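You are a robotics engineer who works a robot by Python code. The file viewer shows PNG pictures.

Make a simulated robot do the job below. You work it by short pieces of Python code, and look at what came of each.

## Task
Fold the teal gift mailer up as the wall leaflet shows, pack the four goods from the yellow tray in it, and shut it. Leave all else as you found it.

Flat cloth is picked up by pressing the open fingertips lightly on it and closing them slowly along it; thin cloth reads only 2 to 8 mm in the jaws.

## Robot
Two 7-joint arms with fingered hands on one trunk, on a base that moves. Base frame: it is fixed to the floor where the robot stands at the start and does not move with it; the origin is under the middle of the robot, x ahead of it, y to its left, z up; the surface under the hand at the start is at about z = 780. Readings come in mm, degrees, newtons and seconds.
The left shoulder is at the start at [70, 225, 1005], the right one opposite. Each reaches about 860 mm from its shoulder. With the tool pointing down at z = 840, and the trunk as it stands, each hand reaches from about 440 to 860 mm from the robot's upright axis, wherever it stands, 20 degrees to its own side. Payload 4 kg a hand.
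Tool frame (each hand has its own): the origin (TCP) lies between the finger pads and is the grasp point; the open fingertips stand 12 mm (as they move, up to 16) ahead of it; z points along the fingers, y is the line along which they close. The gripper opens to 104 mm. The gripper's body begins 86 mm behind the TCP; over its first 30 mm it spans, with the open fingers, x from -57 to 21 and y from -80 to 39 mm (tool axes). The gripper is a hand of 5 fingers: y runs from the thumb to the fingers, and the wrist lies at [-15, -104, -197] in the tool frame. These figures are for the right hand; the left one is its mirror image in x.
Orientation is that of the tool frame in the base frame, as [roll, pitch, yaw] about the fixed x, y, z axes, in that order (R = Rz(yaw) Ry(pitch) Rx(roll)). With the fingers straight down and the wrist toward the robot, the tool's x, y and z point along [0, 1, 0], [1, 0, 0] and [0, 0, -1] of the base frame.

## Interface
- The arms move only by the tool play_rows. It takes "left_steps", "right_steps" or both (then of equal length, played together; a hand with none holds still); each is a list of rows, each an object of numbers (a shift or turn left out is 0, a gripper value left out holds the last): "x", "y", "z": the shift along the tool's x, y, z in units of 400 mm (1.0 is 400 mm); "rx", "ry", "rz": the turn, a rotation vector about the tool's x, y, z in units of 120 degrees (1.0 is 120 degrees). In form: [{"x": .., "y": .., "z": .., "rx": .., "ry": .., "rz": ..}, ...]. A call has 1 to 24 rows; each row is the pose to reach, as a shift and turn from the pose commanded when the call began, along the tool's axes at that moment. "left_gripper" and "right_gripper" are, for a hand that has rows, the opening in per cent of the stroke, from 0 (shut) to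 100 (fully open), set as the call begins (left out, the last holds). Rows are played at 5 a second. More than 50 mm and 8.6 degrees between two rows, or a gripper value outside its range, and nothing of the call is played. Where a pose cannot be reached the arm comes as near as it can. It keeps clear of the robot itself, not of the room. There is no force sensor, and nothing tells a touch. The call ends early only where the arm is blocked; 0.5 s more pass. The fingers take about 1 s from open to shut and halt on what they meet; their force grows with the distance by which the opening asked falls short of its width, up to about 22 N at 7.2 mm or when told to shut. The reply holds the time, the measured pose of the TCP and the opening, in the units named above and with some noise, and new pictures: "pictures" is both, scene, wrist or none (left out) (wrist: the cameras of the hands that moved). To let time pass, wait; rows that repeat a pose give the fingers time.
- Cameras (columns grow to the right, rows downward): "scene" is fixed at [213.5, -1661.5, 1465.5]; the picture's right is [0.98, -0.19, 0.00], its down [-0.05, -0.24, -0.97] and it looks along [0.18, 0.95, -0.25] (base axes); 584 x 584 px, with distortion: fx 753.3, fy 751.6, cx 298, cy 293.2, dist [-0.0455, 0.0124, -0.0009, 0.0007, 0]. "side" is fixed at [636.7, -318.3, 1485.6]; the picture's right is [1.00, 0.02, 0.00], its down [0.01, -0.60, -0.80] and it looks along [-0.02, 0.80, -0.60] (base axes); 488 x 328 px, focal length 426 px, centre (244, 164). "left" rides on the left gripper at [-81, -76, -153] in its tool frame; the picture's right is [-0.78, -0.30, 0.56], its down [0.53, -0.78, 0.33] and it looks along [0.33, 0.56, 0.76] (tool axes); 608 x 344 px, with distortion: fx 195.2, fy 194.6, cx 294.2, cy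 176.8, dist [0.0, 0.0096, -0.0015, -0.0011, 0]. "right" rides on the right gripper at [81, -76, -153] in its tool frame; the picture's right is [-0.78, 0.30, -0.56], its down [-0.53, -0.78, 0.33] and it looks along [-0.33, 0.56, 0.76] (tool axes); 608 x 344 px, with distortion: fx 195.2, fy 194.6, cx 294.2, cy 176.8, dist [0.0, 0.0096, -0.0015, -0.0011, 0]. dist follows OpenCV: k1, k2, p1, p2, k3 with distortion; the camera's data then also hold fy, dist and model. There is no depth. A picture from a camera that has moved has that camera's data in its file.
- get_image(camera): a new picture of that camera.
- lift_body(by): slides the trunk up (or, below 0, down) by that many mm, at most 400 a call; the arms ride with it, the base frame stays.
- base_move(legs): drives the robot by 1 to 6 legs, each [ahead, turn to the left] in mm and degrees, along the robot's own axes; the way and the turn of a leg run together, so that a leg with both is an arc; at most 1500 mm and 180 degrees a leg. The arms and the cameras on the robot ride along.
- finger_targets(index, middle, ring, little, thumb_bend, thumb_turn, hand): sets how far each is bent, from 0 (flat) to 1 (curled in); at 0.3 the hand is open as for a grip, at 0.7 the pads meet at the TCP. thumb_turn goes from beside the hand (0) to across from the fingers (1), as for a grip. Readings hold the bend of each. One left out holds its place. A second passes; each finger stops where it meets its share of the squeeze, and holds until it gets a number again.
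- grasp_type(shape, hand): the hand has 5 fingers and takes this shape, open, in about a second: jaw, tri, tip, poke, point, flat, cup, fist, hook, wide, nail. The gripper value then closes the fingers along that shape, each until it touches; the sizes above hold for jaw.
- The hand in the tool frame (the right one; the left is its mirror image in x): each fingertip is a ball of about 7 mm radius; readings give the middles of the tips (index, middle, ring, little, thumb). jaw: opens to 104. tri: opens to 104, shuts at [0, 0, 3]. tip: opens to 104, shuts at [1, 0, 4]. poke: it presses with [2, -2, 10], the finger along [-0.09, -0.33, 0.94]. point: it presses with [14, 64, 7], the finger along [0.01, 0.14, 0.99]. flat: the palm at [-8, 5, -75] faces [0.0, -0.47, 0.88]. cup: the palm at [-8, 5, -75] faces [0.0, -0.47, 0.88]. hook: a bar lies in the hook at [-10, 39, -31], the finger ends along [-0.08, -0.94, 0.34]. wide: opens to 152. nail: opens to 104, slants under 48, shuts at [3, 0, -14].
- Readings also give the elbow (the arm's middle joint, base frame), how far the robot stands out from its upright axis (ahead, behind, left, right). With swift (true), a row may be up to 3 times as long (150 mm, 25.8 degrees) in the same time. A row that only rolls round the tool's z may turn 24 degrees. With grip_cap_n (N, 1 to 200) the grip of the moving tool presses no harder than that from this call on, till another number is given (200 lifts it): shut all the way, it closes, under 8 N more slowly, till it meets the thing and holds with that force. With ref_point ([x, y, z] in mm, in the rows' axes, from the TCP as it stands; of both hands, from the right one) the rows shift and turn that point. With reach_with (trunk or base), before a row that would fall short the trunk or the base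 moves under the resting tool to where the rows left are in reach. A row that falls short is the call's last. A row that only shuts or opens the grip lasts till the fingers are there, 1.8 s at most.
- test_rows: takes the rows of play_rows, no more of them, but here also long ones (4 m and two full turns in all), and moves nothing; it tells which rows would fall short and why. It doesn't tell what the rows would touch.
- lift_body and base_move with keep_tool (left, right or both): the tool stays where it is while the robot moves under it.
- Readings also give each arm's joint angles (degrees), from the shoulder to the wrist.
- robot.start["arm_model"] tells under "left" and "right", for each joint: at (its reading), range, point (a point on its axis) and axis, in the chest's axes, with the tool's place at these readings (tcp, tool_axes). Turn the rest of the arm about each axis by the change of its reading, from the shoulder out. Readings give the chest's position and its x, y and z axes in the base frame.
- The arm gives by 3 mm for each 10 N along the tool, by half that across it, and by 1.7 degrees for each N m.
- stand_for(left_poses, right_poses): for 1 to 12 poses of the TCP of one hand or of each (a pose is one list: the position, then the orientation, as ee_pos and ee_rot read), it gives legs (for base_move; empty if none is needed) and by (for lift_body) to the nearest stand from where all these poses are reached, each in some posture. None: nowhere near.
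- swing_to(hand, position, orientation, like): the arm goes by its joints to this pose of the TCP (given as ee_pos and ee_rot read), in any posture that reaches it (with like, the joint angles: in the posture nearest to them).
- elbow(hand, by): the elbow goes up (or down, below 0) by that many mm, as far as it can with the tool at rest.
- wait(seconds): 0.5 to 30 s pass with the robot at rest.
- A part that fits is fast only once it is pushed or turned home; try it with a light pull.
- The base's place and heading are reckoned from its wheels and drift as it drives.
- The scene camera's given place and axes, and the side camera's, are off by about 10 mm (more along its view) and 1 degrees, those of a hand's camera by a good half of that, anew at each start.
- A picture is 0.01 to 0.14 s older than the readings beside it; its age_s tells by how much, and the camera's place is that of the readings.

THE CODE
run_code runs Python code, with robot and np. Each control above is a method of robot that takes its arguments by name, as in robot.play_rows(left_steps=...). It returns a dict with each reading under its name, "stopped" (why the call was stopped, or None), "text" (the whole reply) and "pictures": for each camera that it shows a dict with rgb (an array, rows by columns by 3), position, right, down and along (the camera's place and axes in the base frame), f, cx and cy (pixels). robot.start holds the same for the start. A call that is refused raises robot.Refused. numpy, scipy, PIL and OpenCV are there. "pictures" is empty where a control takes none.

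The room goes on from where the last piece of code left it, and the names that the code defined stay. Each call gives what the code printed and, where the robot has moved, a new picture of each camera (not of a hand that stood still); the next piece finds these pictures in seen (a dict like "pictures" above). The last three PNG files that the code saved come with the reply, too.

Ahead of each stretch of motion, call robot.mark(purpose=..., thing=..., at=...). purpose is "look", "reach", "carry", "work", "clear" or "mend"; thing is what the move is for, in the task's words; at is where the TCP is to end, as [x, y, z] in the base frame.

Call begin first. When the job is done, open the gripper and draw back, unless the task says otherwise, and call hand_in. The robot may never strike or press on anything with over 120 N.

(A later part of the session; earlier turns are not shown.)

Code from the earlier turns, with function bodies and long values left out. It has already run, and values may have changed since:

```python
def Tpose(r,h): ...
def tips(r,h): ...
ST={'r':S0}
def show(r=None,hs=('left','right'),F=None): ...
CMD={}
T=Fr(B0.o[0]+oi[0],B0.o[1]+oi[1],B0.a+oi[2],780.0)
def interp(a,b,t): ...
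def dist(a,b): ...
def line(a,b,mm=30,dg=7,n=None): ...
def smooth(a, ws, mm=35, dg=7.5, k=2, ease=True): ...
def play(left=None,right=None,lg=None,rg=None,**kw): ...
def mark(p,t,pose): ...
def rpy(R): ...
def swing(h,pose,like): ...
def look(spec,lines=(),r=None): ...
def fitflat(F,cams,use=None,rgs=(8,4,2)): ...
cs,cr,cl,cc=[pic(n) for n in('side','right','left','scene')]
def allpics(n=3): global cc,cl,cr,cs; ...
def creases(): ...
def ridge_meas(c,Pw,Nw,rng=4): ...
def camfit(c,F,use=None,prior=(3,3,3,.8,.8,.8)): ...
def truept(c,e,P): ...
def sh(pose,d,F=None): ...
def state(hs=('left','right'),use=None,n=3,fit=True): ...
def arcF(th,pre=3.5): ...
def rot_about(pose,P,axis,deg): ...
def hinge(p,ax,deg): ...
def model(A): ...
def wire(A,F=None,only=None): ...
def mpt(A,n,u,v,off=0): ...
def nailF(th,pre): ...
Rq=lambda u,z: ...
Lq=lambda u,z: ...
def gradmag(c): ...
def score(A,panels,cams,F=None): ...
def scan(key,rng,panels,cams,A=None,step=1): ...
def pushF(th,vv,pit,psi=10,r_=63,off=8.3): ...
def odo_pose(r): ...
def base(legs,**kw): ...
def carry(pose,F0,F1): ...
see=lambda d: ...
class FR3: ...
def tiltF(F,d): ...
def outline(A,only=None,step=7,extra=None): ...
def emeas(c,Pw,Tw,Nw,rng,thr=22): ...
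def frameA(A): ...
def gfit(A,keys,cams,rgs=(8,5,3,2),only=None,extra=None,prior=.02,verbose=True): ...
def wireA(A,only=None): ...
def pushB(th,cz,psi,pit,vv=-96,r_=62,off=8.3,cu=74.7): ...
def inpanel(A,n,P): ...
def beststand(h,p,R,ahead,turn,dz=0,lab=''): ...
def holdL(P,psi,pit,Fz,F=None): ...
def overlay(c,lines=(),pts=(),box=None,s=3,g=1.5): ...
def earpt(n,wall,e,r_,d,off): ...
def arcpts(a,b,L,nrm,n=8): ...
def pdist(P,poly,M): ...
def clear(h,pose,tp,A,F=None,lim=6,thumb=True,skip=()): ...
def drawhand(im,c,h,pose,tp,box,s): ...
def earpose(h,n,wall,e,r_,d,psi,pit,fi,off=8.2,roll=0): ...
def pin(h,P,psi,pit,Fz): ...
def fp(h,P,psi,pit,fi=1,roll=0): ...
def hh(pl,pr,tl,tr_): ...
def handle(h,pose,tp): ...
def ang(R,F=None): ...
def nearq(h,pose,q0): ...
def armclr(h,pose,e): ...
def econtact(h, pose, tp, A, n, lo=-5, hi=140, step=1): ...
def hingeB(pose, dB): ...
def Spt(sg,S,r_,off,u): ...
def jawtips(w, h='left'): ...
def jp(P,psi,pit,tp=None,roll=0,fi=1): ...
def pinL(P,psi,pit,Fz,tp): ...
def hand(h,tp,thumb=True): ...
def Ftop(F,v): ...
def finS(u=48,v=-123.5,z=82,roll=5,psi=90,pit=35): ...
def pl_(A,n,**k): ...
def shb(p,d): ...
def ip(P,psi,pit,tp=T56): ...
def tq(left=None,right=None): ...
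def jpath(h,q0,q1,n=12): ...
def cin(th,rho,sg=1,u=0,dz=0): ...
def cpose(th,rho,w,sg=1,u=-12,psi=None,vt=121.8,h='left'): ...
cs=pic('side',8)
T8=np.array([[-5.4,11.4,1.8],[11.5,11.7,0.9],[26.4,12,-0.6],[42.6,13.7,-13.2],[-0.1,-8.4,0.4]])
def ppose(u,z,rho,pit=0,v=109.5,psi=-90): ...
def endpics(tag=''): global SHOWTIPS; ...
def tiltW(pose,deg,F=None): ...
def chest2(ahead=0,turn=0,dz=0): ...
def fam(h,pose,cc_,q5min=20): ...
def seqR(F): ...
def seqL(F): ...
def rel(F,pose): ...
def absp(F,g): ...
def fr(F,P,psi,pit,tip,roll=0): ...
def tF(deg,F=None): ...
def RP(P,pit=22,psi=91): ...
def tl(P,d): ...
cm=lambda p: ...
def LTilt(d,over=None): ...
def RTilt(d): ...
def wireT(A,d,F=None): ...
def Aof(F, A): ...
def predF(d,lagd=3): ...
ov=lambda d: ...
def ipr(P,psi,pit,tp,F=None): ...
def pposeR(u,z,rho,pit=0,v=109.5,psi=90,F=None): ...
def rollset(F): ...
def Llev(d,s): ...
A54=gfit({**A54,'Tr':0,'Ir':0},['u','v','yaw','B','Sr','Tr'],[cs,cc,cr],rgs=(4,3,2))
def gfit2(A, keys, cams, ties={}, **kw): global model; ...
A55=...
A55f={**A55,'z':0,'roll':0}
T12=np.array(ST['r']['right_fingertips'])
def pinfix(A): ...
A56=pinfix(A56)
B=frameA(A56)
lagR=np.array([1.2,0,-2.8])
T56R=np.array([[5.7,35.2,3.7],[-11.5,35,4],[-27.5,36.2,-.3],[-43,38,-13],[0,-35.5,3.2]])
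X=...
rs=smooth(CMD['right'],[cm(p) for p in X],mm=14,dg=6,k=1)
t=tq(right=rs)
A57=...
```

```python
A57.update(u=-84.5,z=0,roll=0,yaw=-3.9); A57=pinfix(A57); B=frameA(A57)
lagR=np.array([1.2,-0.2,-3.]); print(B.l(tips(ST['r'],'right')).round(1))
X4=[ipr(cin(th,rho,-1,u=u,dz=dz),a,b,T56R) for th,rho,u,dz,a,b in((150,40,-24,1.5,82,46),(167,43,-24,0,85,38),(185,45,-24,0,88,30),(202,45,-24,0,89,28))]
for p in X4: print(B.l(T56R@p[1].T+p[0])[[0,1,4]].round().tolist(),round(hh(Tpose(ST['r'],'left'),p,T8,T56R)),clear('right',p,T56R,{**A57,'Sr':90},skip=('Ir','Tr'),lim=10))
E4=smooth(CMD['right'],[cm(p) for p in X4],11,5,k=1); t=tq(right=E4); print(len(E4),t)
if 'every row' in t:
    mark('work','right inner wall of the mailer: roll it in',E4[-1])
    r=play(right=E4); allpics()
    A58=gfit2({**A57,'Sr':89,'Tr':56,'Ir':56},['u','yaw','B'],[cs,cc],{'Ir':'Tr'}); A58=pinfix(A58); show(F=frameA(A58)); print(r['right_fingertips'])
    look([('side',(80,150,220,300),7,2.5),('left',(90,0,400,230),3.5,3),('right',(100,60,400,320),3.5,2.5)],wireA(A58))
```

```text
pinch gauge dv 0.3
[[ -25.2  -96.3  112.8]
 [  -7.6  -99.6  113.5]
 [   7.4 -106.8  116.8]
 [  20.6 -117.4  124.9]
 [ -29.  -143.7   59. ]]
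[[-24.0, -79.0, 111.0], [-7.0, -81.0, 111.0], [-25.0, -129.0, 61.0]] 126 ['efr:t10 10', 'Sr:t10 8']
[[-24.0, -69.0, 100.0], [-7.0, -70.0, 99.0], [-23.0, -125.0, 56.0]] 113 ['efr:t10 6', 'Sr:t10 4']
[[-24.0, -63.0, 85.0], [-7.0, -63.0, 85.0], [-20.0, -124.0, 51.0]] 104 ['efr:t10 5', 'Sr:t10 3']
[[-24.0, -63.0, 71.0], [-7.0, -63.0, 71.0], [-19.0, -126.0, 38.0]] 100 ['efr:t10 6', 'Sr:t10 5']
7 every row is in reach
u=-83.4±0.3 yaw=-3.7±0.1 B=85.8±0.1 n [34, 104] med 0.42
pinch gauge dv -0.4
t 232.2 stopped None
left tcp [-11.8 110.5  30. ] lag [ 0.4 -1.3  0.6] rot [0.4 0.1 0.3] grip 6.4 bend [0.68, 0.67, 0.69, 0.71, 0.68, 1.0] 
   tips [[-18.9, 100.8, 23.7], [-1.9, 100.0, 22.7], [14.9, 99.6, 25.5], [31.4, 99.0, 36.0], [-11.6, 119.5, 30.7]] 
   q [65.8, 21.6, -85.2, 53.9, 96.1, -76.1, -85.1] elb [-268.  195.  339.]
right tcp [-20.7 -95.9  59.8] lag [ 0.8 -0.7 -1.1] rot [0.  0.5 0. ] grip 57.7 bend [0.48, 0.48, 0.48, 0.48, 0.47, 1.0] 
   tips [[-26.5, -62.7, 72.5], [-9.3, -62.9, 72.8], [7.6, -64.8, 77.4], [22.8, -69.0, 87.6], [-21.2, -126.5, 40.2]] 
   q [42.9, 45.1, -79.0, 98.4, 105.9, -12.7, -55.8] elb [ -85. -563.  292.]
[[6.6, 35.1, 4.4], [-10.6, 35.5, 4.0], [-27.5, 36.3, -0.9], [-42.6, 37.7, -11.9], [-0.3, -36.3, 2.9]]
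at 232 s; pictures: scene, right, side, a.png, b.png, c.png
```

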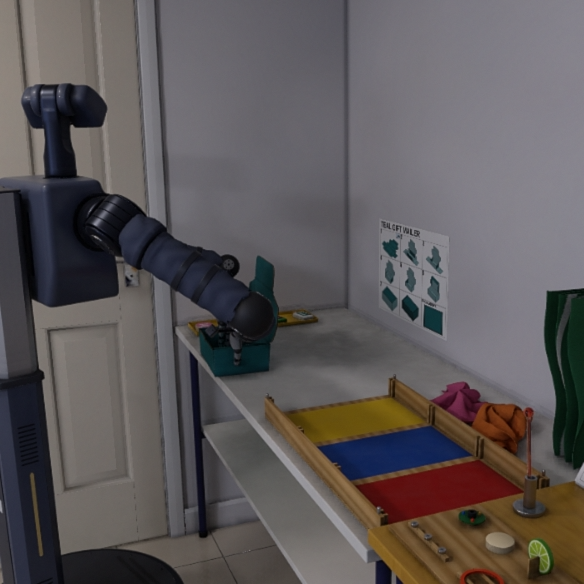

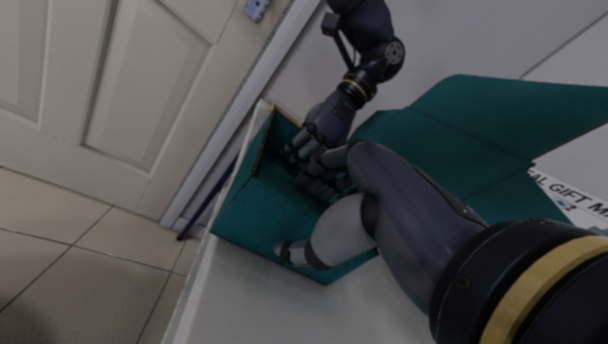

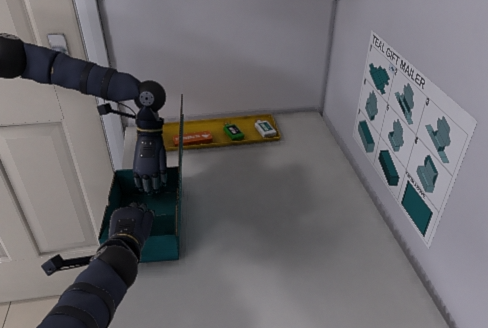

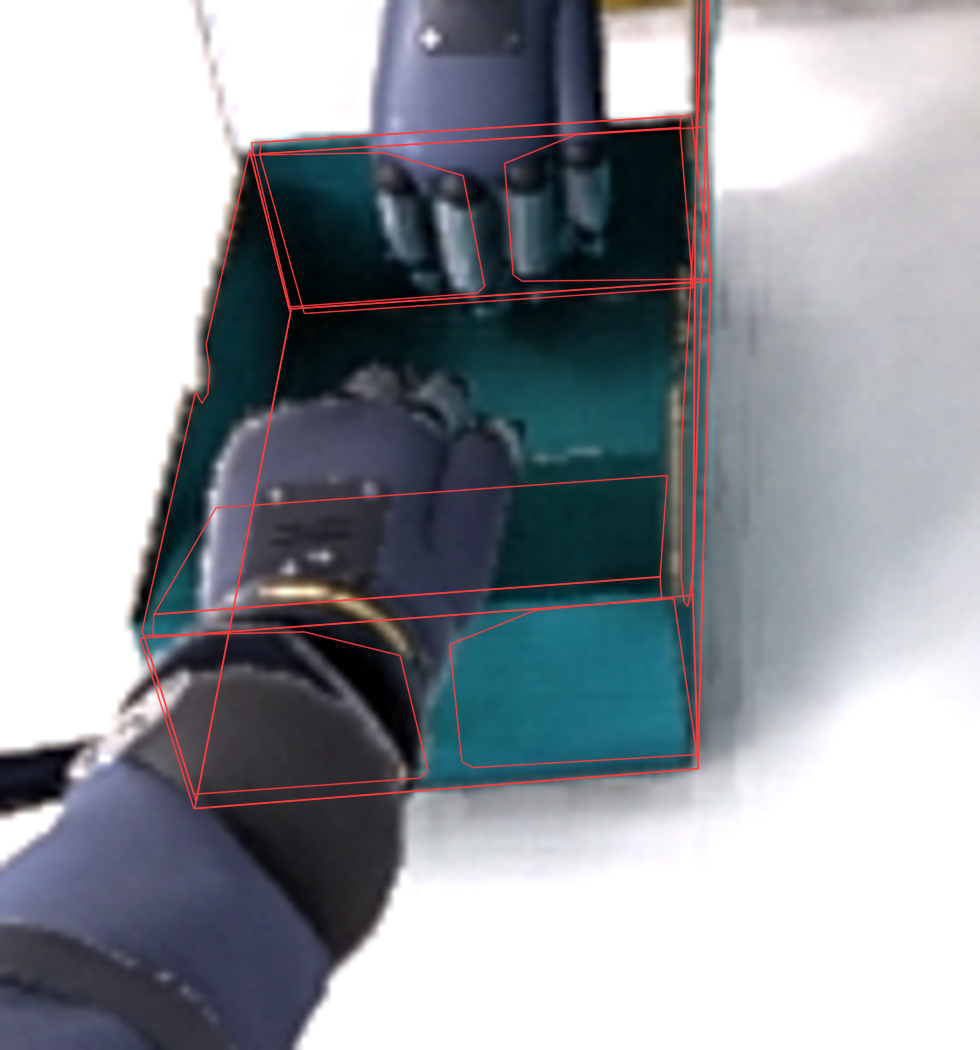

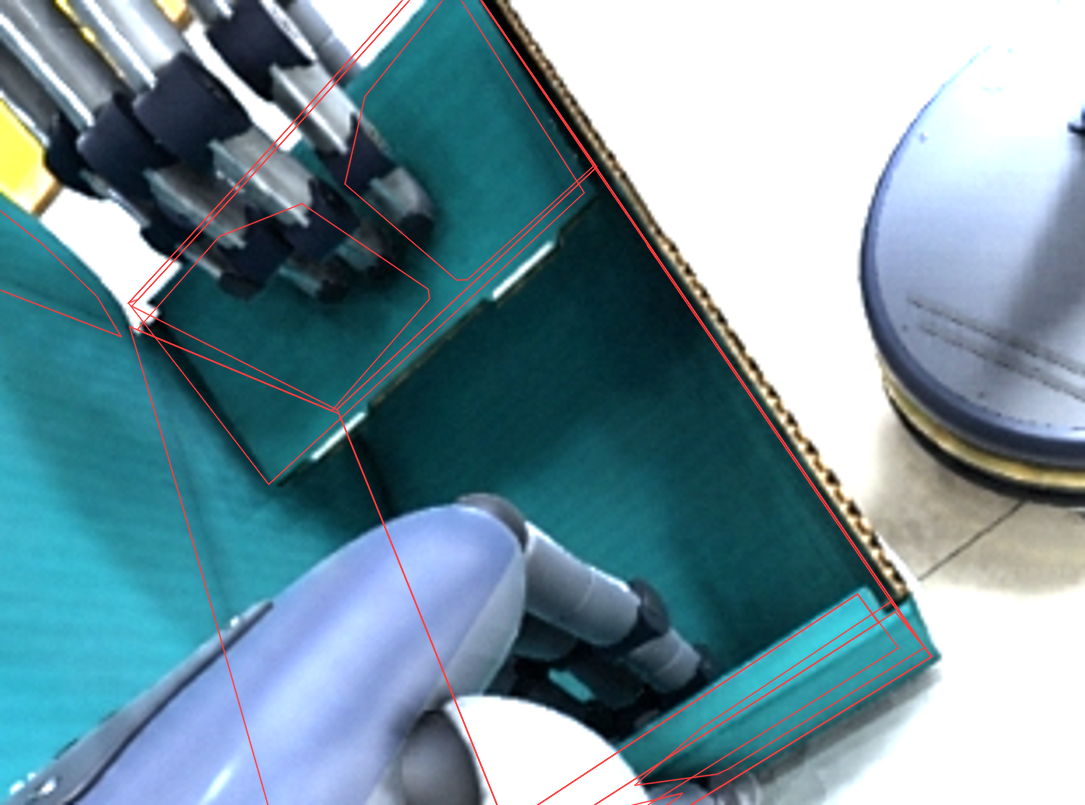

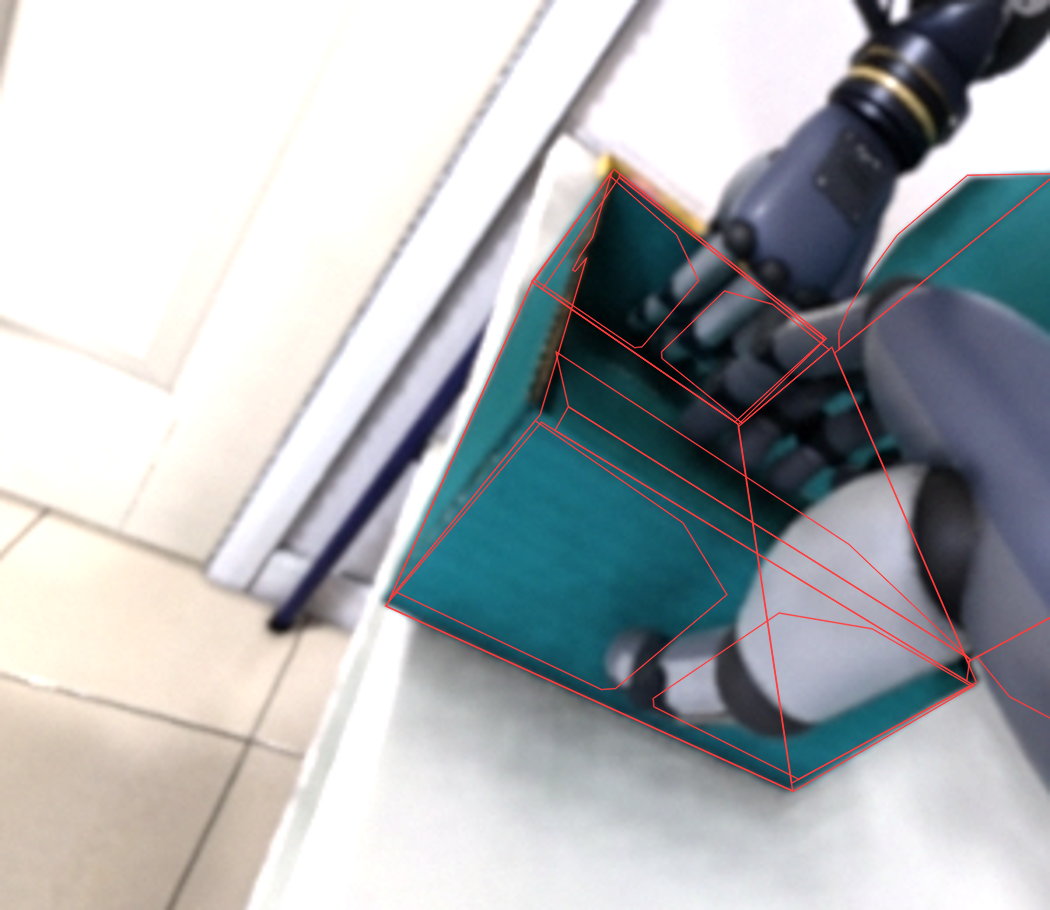

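```python
A58.update(u=A58['u']-1); B=frameA(A58); lagR=np.array([.8,-.6,-1.])
c1=cm(cpose(225,44,42,sg=-1,u=-20)); c2=cm(cpose(245,44,27.5,sg=-1,u=-20)); c3=cm(pposeR(-21,30,6,-1,v=109.5))
t=tq(right=line(CMD['right'],c1,n=2)+line(c1,c2,n=2)+line(c2,c3,n=4)+[cm(pposeR(-22,26,17,-2)),cm(pposeR(-22.5,13,26.5,-2))]); print(t,dist(CMD['right'],c1),dist(c1,c2),dist(c2,c3))
if 'every row' in t:
    mark('work','right inner wall of the mailer: press it against the ears',c3)
    r=play(right=line(CMD['right'],c1,n=2),rg=28,grip_cap_n=9); show(hs=('right',))
    r=play(right=line(CMD['right'],c2,n=2),rg=18); show(hs=('right',))
    r=play(right=line(CMD['right'],c3,n=4)+[c3],rg=0,grip_cap_n=18); show(); print(r['right_fingertips'])
    allpics(); A59=gfit({**A58,'Sr':90,'Tr':75,'Ir':105},['u','yaw','B'],[cs,cc]); A59=pinfix(A59)
    look([('side',(80,150,220,300),7,2.5),('left',(110,0,300,150),5.5,3.5),('right',(150,60,450,320),3.5,2.5)],[])
```

```text
pitch 22.9 finger [-20.  70.  54.] thumb z 32
pitch 9.0 finger [-20.  81.  42.] thumb z 35
every row is in reach (np.float64(13.266279169581358), np.float64(5.21406364978373)) (np.float64(6.0402429936834485), np.float64(13.952816294601973)) (np.float64(15.555490222739019), np.float64(11.63887636829446))
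t 233.1 stopped None
right tcp [-18.7 -96.7  47.3] lag [ 2.1  0.2 -0.5] rot [ 0.2  0.4 -0.1] grip 50.2 bend [0.49, 0.49, 0.51, 0.53, 0.53, 1.0] 
   tips [[-25.0, -64.1, 57.2], [-8.0, -63.0, 57.1], [8.8, -67.5, 59.7], [23.9, -73.7, 69.7], [-20.2, -122.4, 32.8]] 
   q [50.4, 43.9, -87.9, 97.1, 97.4, -12.4, -43.6] elb [ -66. -548.  305.]
t 234.1 stopped None
right tcp [-19.5 -99.5  42.1] lag [ 1.3  1.8 -1.5] rot [-0.1  0.6  0.4] grip 39.2 bend [0.55, 0.54, 0.53, 0.57, 0.58, 1.0] 
   tips [[-25.6, -71.7, 43.8], [-8.7, -70.2, 42.4], [6.9, -69.7, 45.9], [23.3, -73.9, 57.7], [-20.2, -120.7, 35.5]] 
   q [58.3, 40.3, -92.4, 98.5, 70.6, -26.3, -11.0] elb [ -41. -523.  326.]
t 235.6 stopped None
left tcp [-11.2 110.1  30.1] lag [ 0.1 -1.7  0.7] rot [0.2 0.1 0.3] grip 6.5 bend [0.68, 0.67, 0.69, 0.71, 0.68, 1.0] 
   tips [[-18.3, 100.3, 23.9], [-1.2, 99.6, 22.8], [15.6, 99.2, 25.6], [32.0, 98.6, 36.1], [-10.9, 119.1, 30.8]] 
   q [65.9, 21.7, -85.2, 54.3, 96.1, -76.2, -84.9] elb [-270.  199.  338.]
right tcp [ -20.5 -107.7   33.2] lag [1.3 2.7 2.2] rot [0.7 0.4 0.1] grip 26.0 bend [0.61, 0.6, 0.59, 0.63, 0.63, 1.0] 
   tips [[-27.1, -88.5, 30.9], [-10.2, -87.3, 28.5], [6.6, -85.5, 30.8], [23.5, -88.3, 40.7], [-20.0, -121.2, 31.4]] 
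   q [61.8, 36.4, -93.6, 93.6, 79.8, -36.5, -13.0] elb [ -33. -501.  333.]
[[6.2, 19.2, 2.9], [-10.8, 20.4, 3.4], [-27.3, 22.1, -0.8], [-43.0, 19.2, -12.5], [-0.6, -13.5, 1.8]]
u=-81.3±0.4 yaw=-4.2±0.1 B=87.0±0.1 n [71, 74] med 1.1
pinch gauge dv -0.7
at 236 s; pictures: scene, right, side, a.png, b.png, c.png
```

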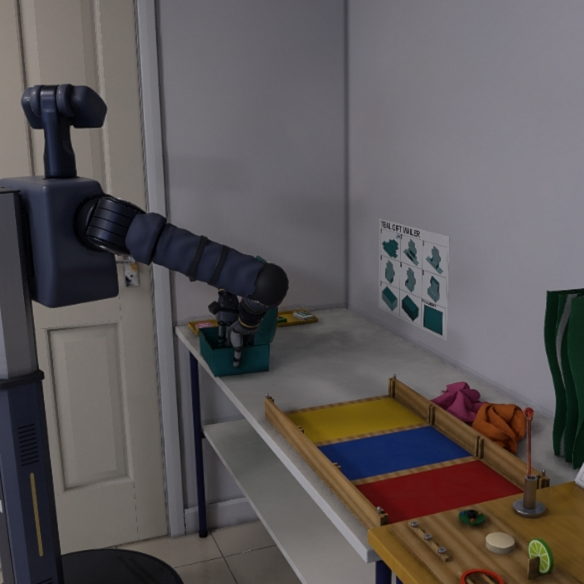

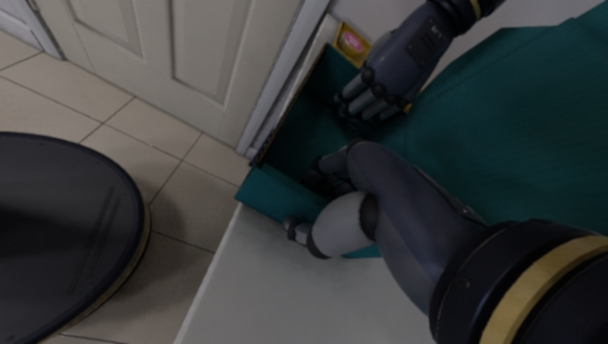

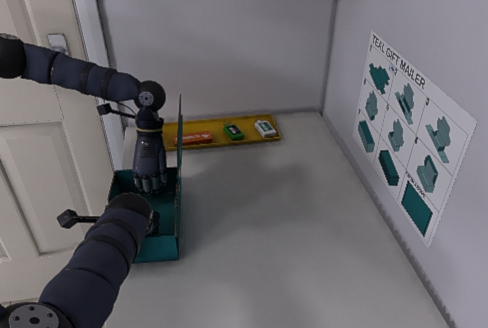

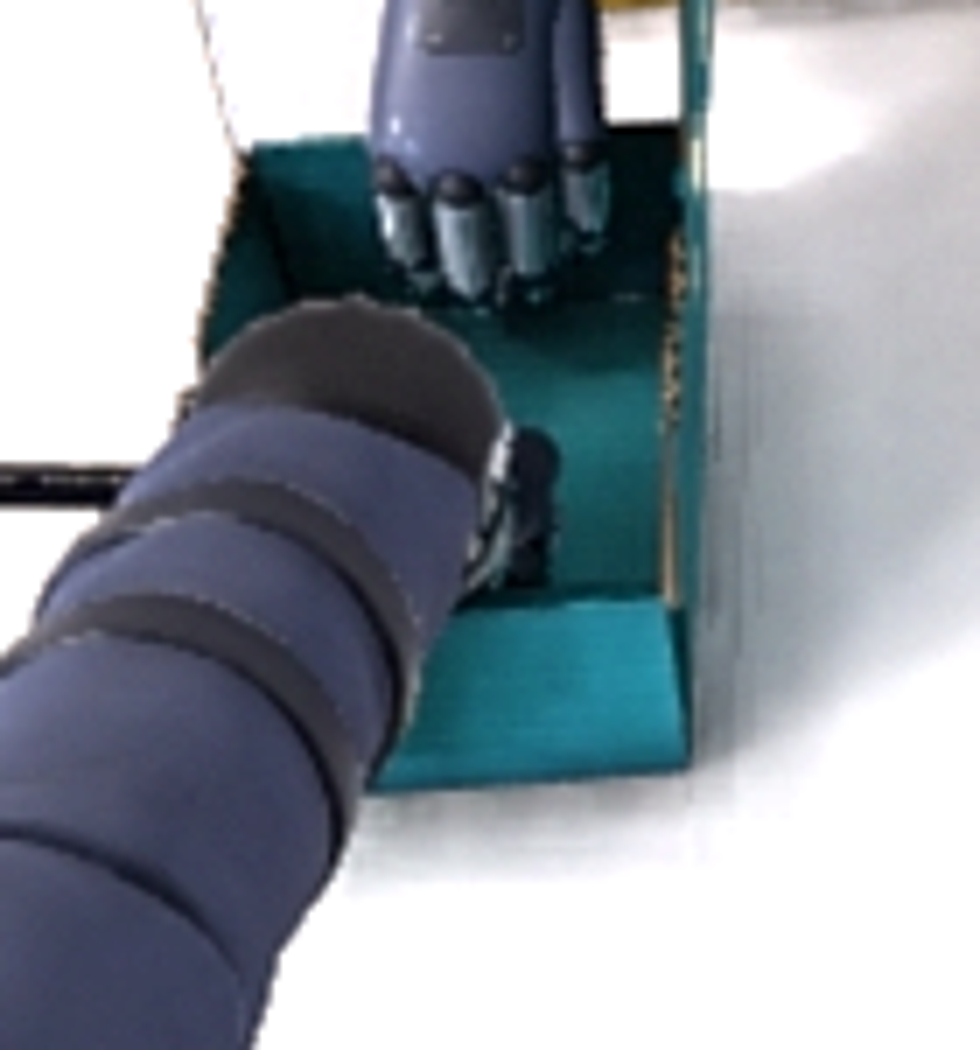

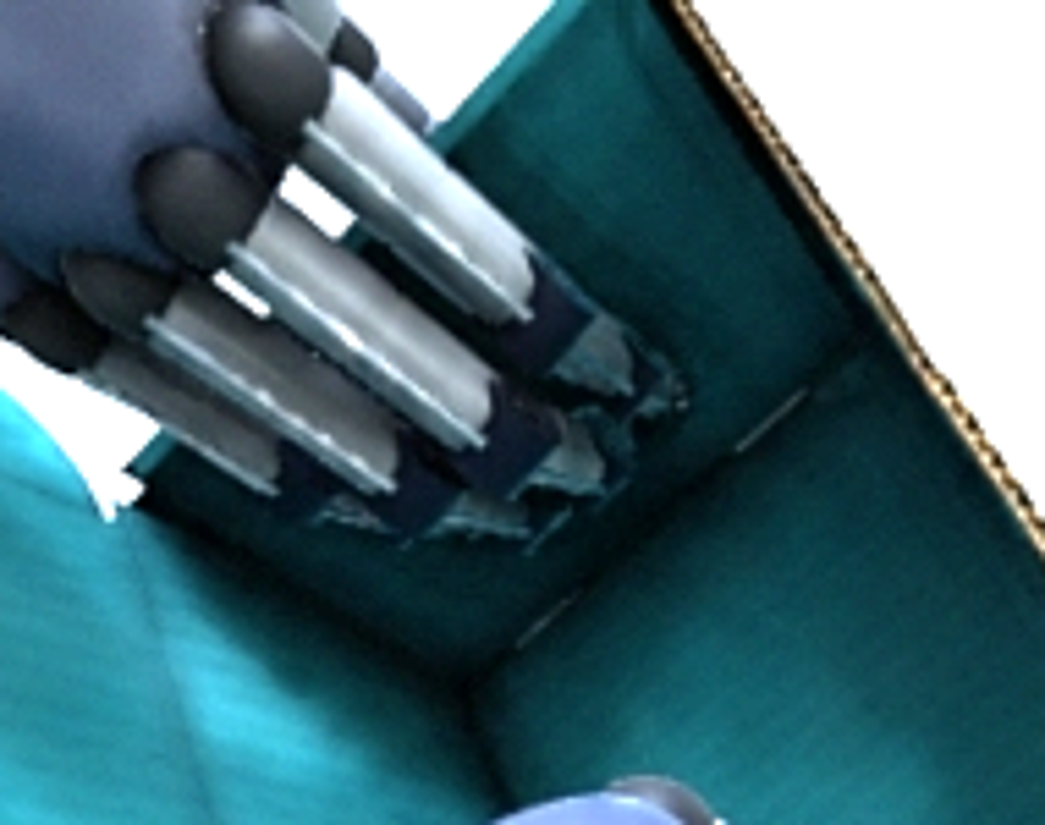

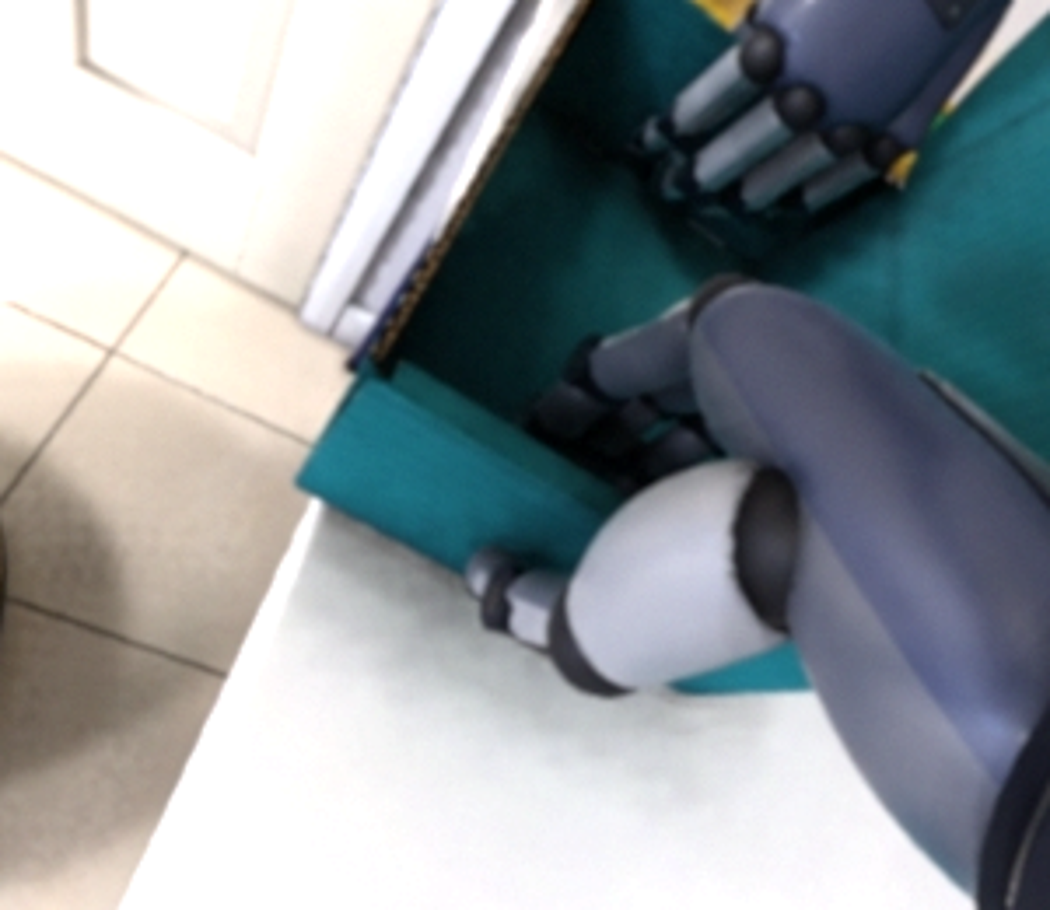

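```python
lagR=np.array([1.2,1.5,1.])
p6=cm(pposeR(-21,26,17,-2,v=109.5))
mark('work','right inner wall of the mailer: press it against the ears',p6)
r=play(right=line(CMD['right'],p6,n=4)+[p6]*2,rg=0,grip_cap_n=18); show(); print(r['right_fingertips'],ang(Tpose(r,'right')[1]))
allpics(); A60=gfit({**A59,'B':87.5},['u','yaw','B'],[cs,cc]); A60=pinfix(A60)
look([('side',(80,150,220,300),7,2.5),('left',(110,0,300,150),5.5,3.5),('right',(150,60,450,320),3.5,2.5)],[])
```

```text
t 237.2 stopped None
left tcp [-11.5 110.1  30.3] lag [-0.2 -1.8  0.9] rot [0.2 0.  0.2] grip 6.5 bend [0.67, 0.67, 0.69, 0.71, 0.69, 1.0] 
   tips [[-18.6, 100.3, 24.1], [-1.6, 99.5, 23.1], [15.3, 99.1, 25.9], [31.7, 98.5, 36.4], [-11.5, 117.3, 30.5]] 
   q [65.9, 21.7, -85.1, 54.2, 96.1, -76.2, -85.0] elb [-268.  197.  339.]
right tcp [ -18.4 -107.2   32.4] lag [3.8 5.3 7.3] rot [0.7 0.  0.3] grip 25.7 bend [0.62, 0.6, 0.6, 0.63, 0.62, 1.0] 
   tips [[-25.5, -88.2, 31.0], [-10.2, -87.3, 26.6], [7.5, -85.8, 24.8], [26.2, -88.7, 31.0], [-20.1, -120.1, 31.6]] 
   q [59.6, 33.7, -88.9, 83.7, 99.0, -44.1, -27.5] elb [ -32. -486.  322.]
[[6.2, 19.2, 2.9], [-9.7, 19.9, 2.6], [-27.2, 21.2, -0.8], [-43.2, 17.9, -12.2], [1.5, -12.8, 1.6]] [90.9 -1.2 17. ]
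u=-81.4±0.4 yaw=-4.2±0.1 B=87.0±0.1 n [56, 84] med 1.3
pinch gauge dv -0.9
at 237 s; pictures: scene, right, side, a.png, b.png, c.png
```

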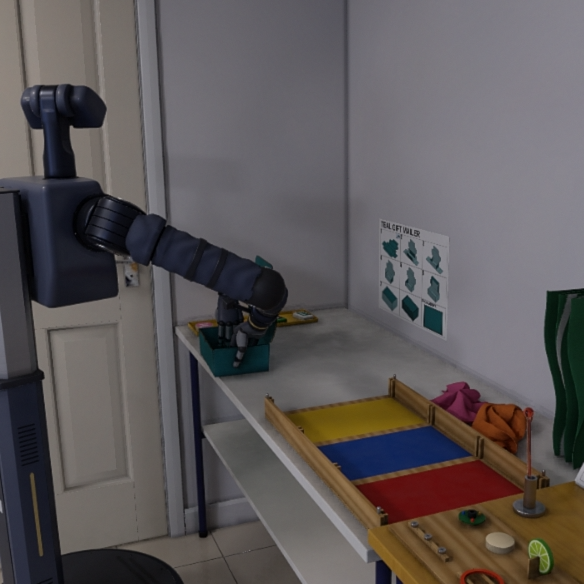

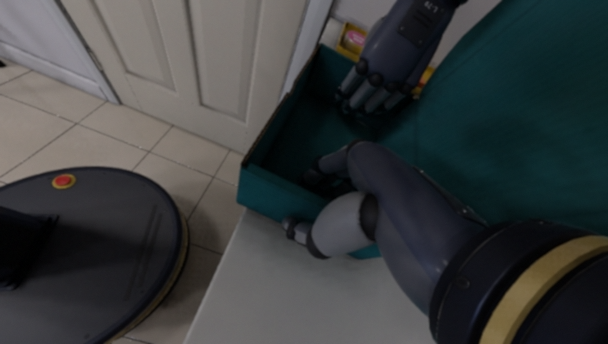

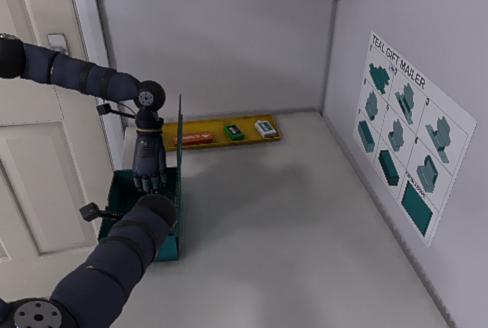

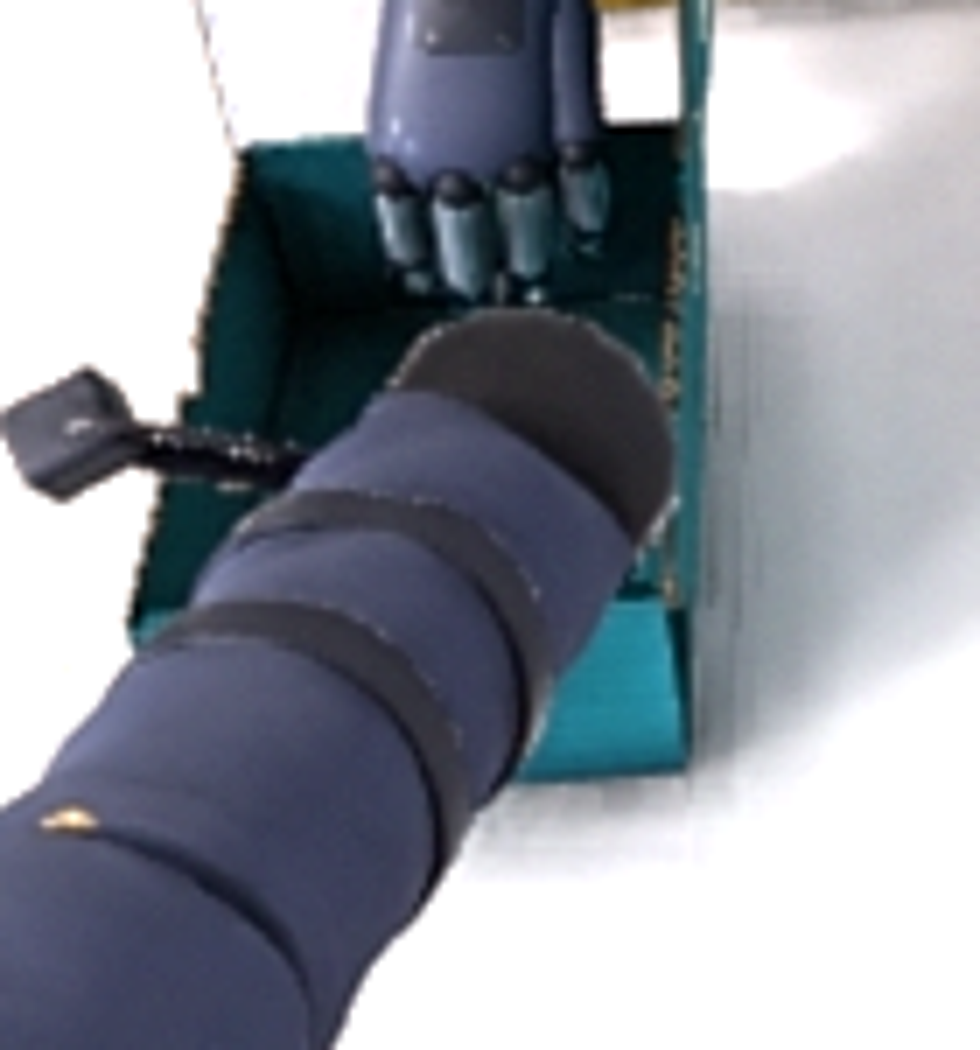

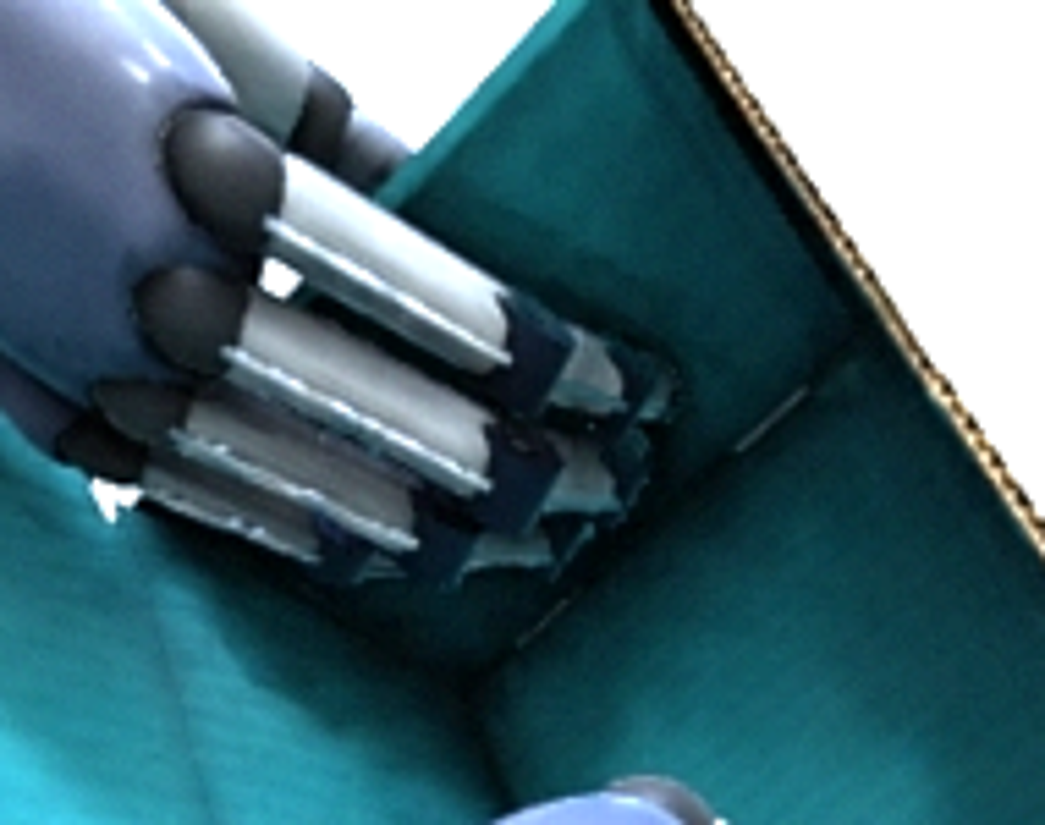

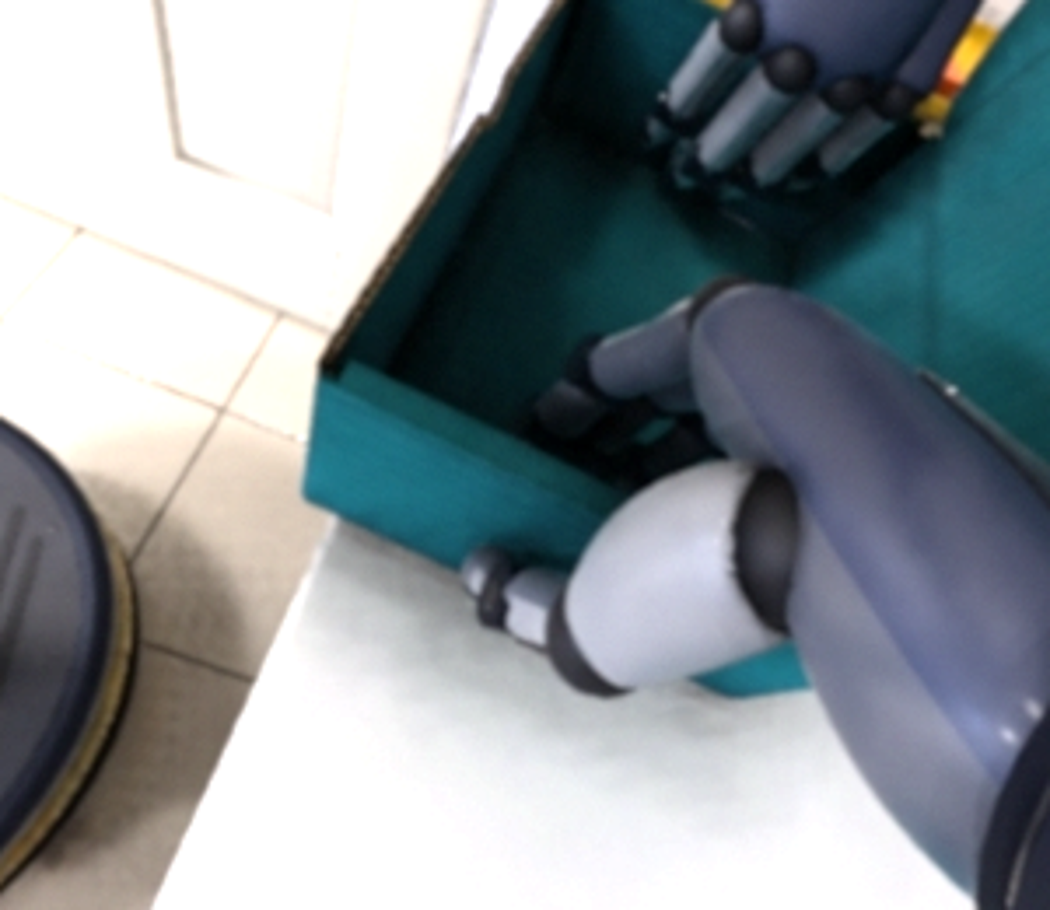

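```python
p6u=sh(p6,[1.5,2.5,10])
mark('work','right inner wall of the mailer: press it against the ears',p6u)
r=play(right=line(p6,p6u,n=2)+[p6u]*3,rg=0,grip_cap_n=20); show(); print(r['right_fingertips'],ang(Tpose(r,'right')[1]))
allpics()
look([('side',(80,150,220,300),7,2.5),('left',(110,0,300,150),5.5,3.5),('right',(150,60,450,320),3.5,2.5)],[])
```

```text
t 238.3 stopped None
left tcp [-10.8 110.2  30.2] lag [ 0.5 -1.7  0.8] rot [0.2 0.1 0.3] grip 6.5 bend [0.67, 0.67, 0.69, 0.71, 0.69, 1.0] 
   tips [[-19.1, 101.7, 24.4], [-0.4, 99.0, 21.5], [16.8, 99.2, 26.2], [32.4, 98.7, 36.2], [-10.8, 117.4, 30.4]] 
   q [66.0, 21.8, -85.1, 54.4, 96.1, -76.2, -84.9] elb [-267.  195.  340.]
right tcp [ -19.9 -109.7   33.7] lag [ 0.7  0.3 -1.4] rot [-0.1  0.6  0.1] grip 22.1 bend [0.63, 0.63, 0.62, 0.65, 0.63, 1.0] 
   tips [[-26.5, -93.0, 32.5], [-11.0, -91.8, 26.5], [6.9, -89.6, 24.7], [24.6, -93.6, 30.9], [-20.9, -120.9, 32.9]] 
   q [60.8, 33.8, -90.3, 84.0, 99.6, -44.1, -26.7] elb [ -35. -483.  324.]
[[5.8, 16.8, 2.5], [-10.7, 18.0, 3.5], [-28.3, 20.0, -0.3], [-43.3, 15.6, -11.4], [0.7, -11.2, 1.5]] [90.7 -2.  17.6]
at 239 s; pictures: scene, right, side, a.png, b.png, c.png
```

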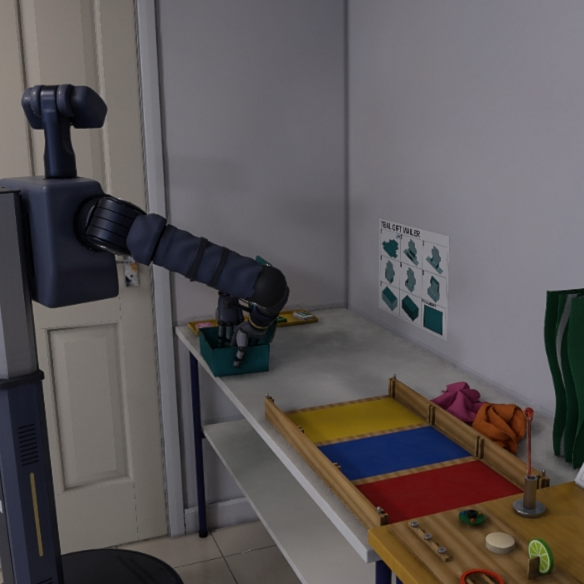

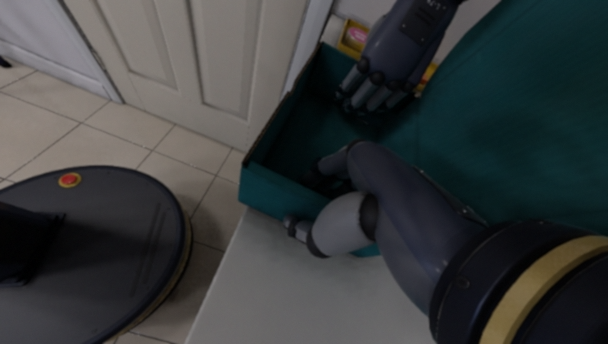

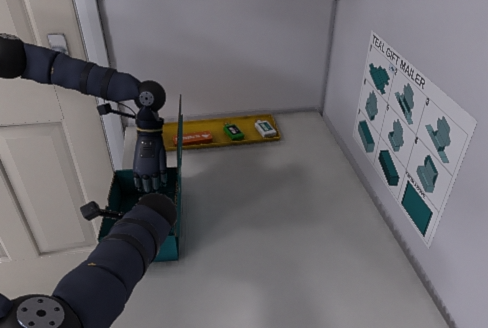

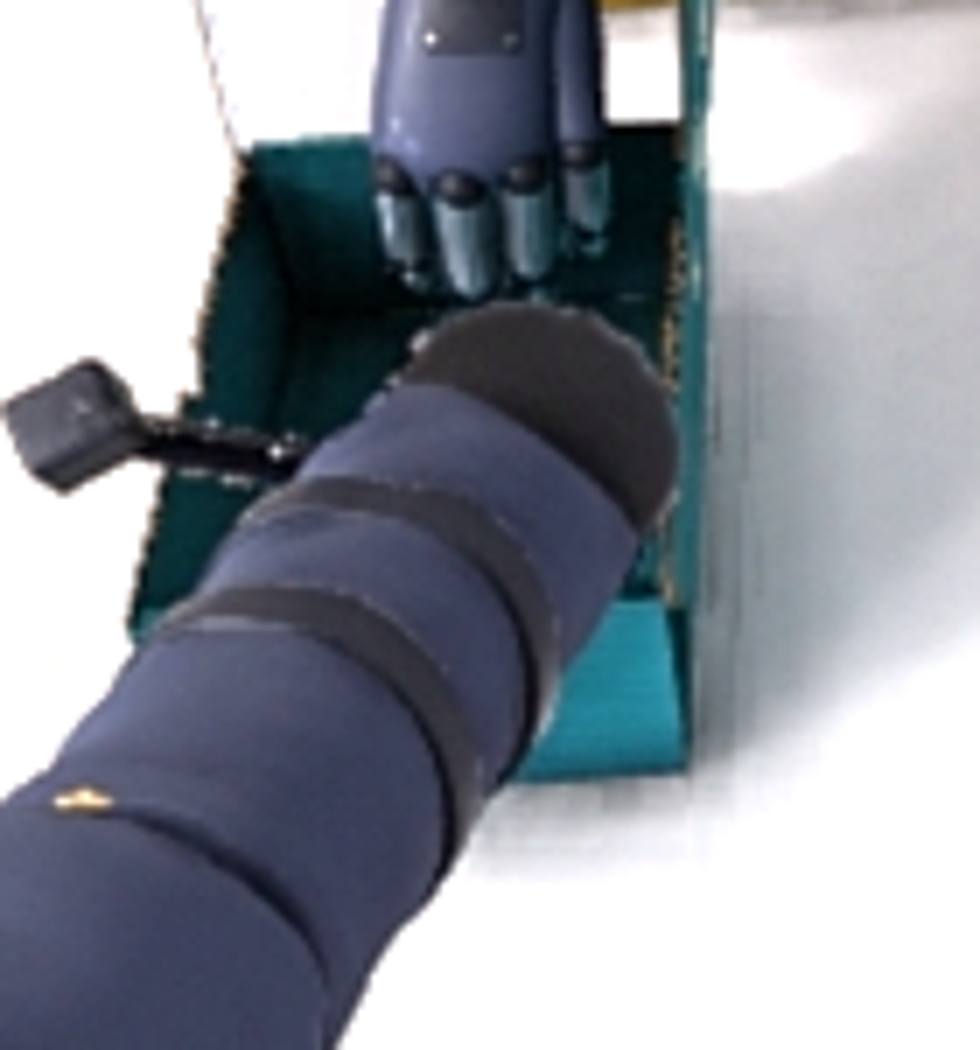

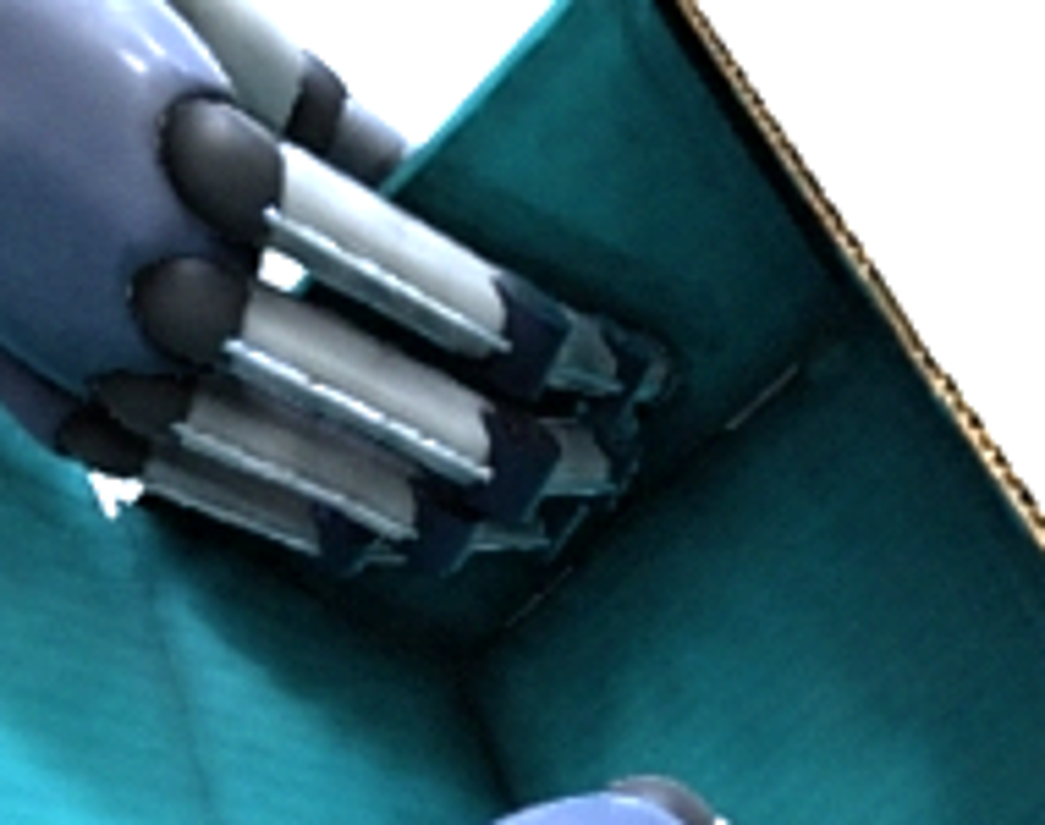

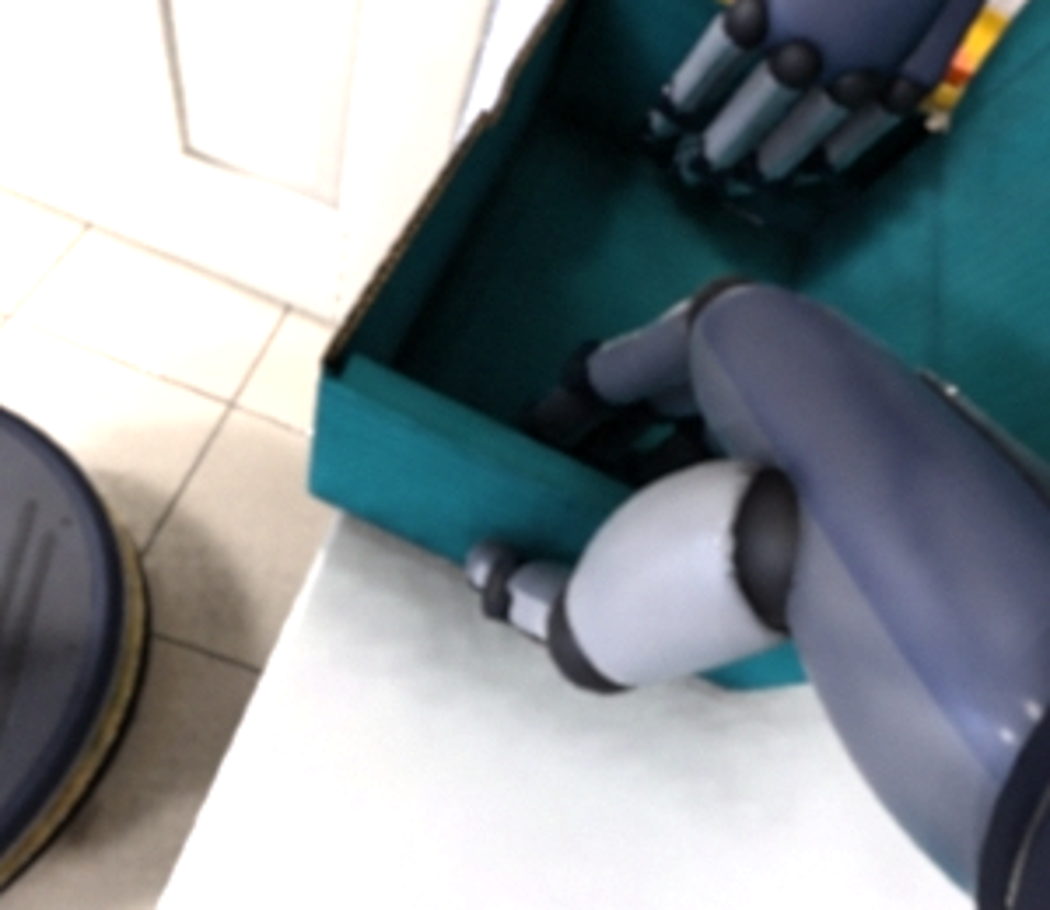

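```python
p6v=sh(p6u,[0,0,2.5])
r=play(right=[p6v]*6,rg=0,grip_cap_n=200); show(); print(r['right_fingertips'],ang(Tpose(r,'right')[1]))
allpics()
look([('side',(80,150,220,300),7,2.5),('left',(110,0,300,150),5.5,3.5),('right',(150,60,450,320),3.5,2.5)],[])
```

```text
t 240.2 stopped None
left tcp [-10.5 112.6  30.1] lag [0.8 0.7 0.7] rot [0.3 0.  0.3] grip 6.5 bend [0.68, 0.67, 0.69, 0.71, 0.69, 1.0] 
   tips [[-18.8, 104.1, 24.2], [1.1, 101.9, 22.8], [17.2, 101.6, 26.1], [32.7, 101.0, 36.2], [-10.4, 121.8, 30.2]] 
   q [66.0, 21.8, -85.1, 54.3, 96.1, -76.2, -84.9] elb [-267.  195.  340.]
right tcp [ -20.2 -110.7   33.1] lag [ 0.5 -0.7 -4.5] rot [-0.4  0.6  0.1] grip 12.0 bend [0.67, 0.67, 0.66, 0.68, 0.68, 1.0] 
   tips [[-26.9, -98.8, 31.4], [-10.6, -97.4, 26.0], [6.2, -97.7, 25.5], [23.4, -97.5, 31.9], [-21.5, -116.1, 33.4]] 
   q [60.9, 34.1, -90.5, 84.6, 99.3, -44.2, -26.2] elb [ -31. -485.  328.]
[[5.9, 12.1, 3.2], [-11.3, 13.5, 3.3], [-27.4, 13.0, -1.3], [-41.9, 12.7, -12.6], [1.4, -5.3, 0.3]] [90.7 -2.3 17.6]
at 240 s; pictures: scene, right, side, a.png, b.png, c.png
```

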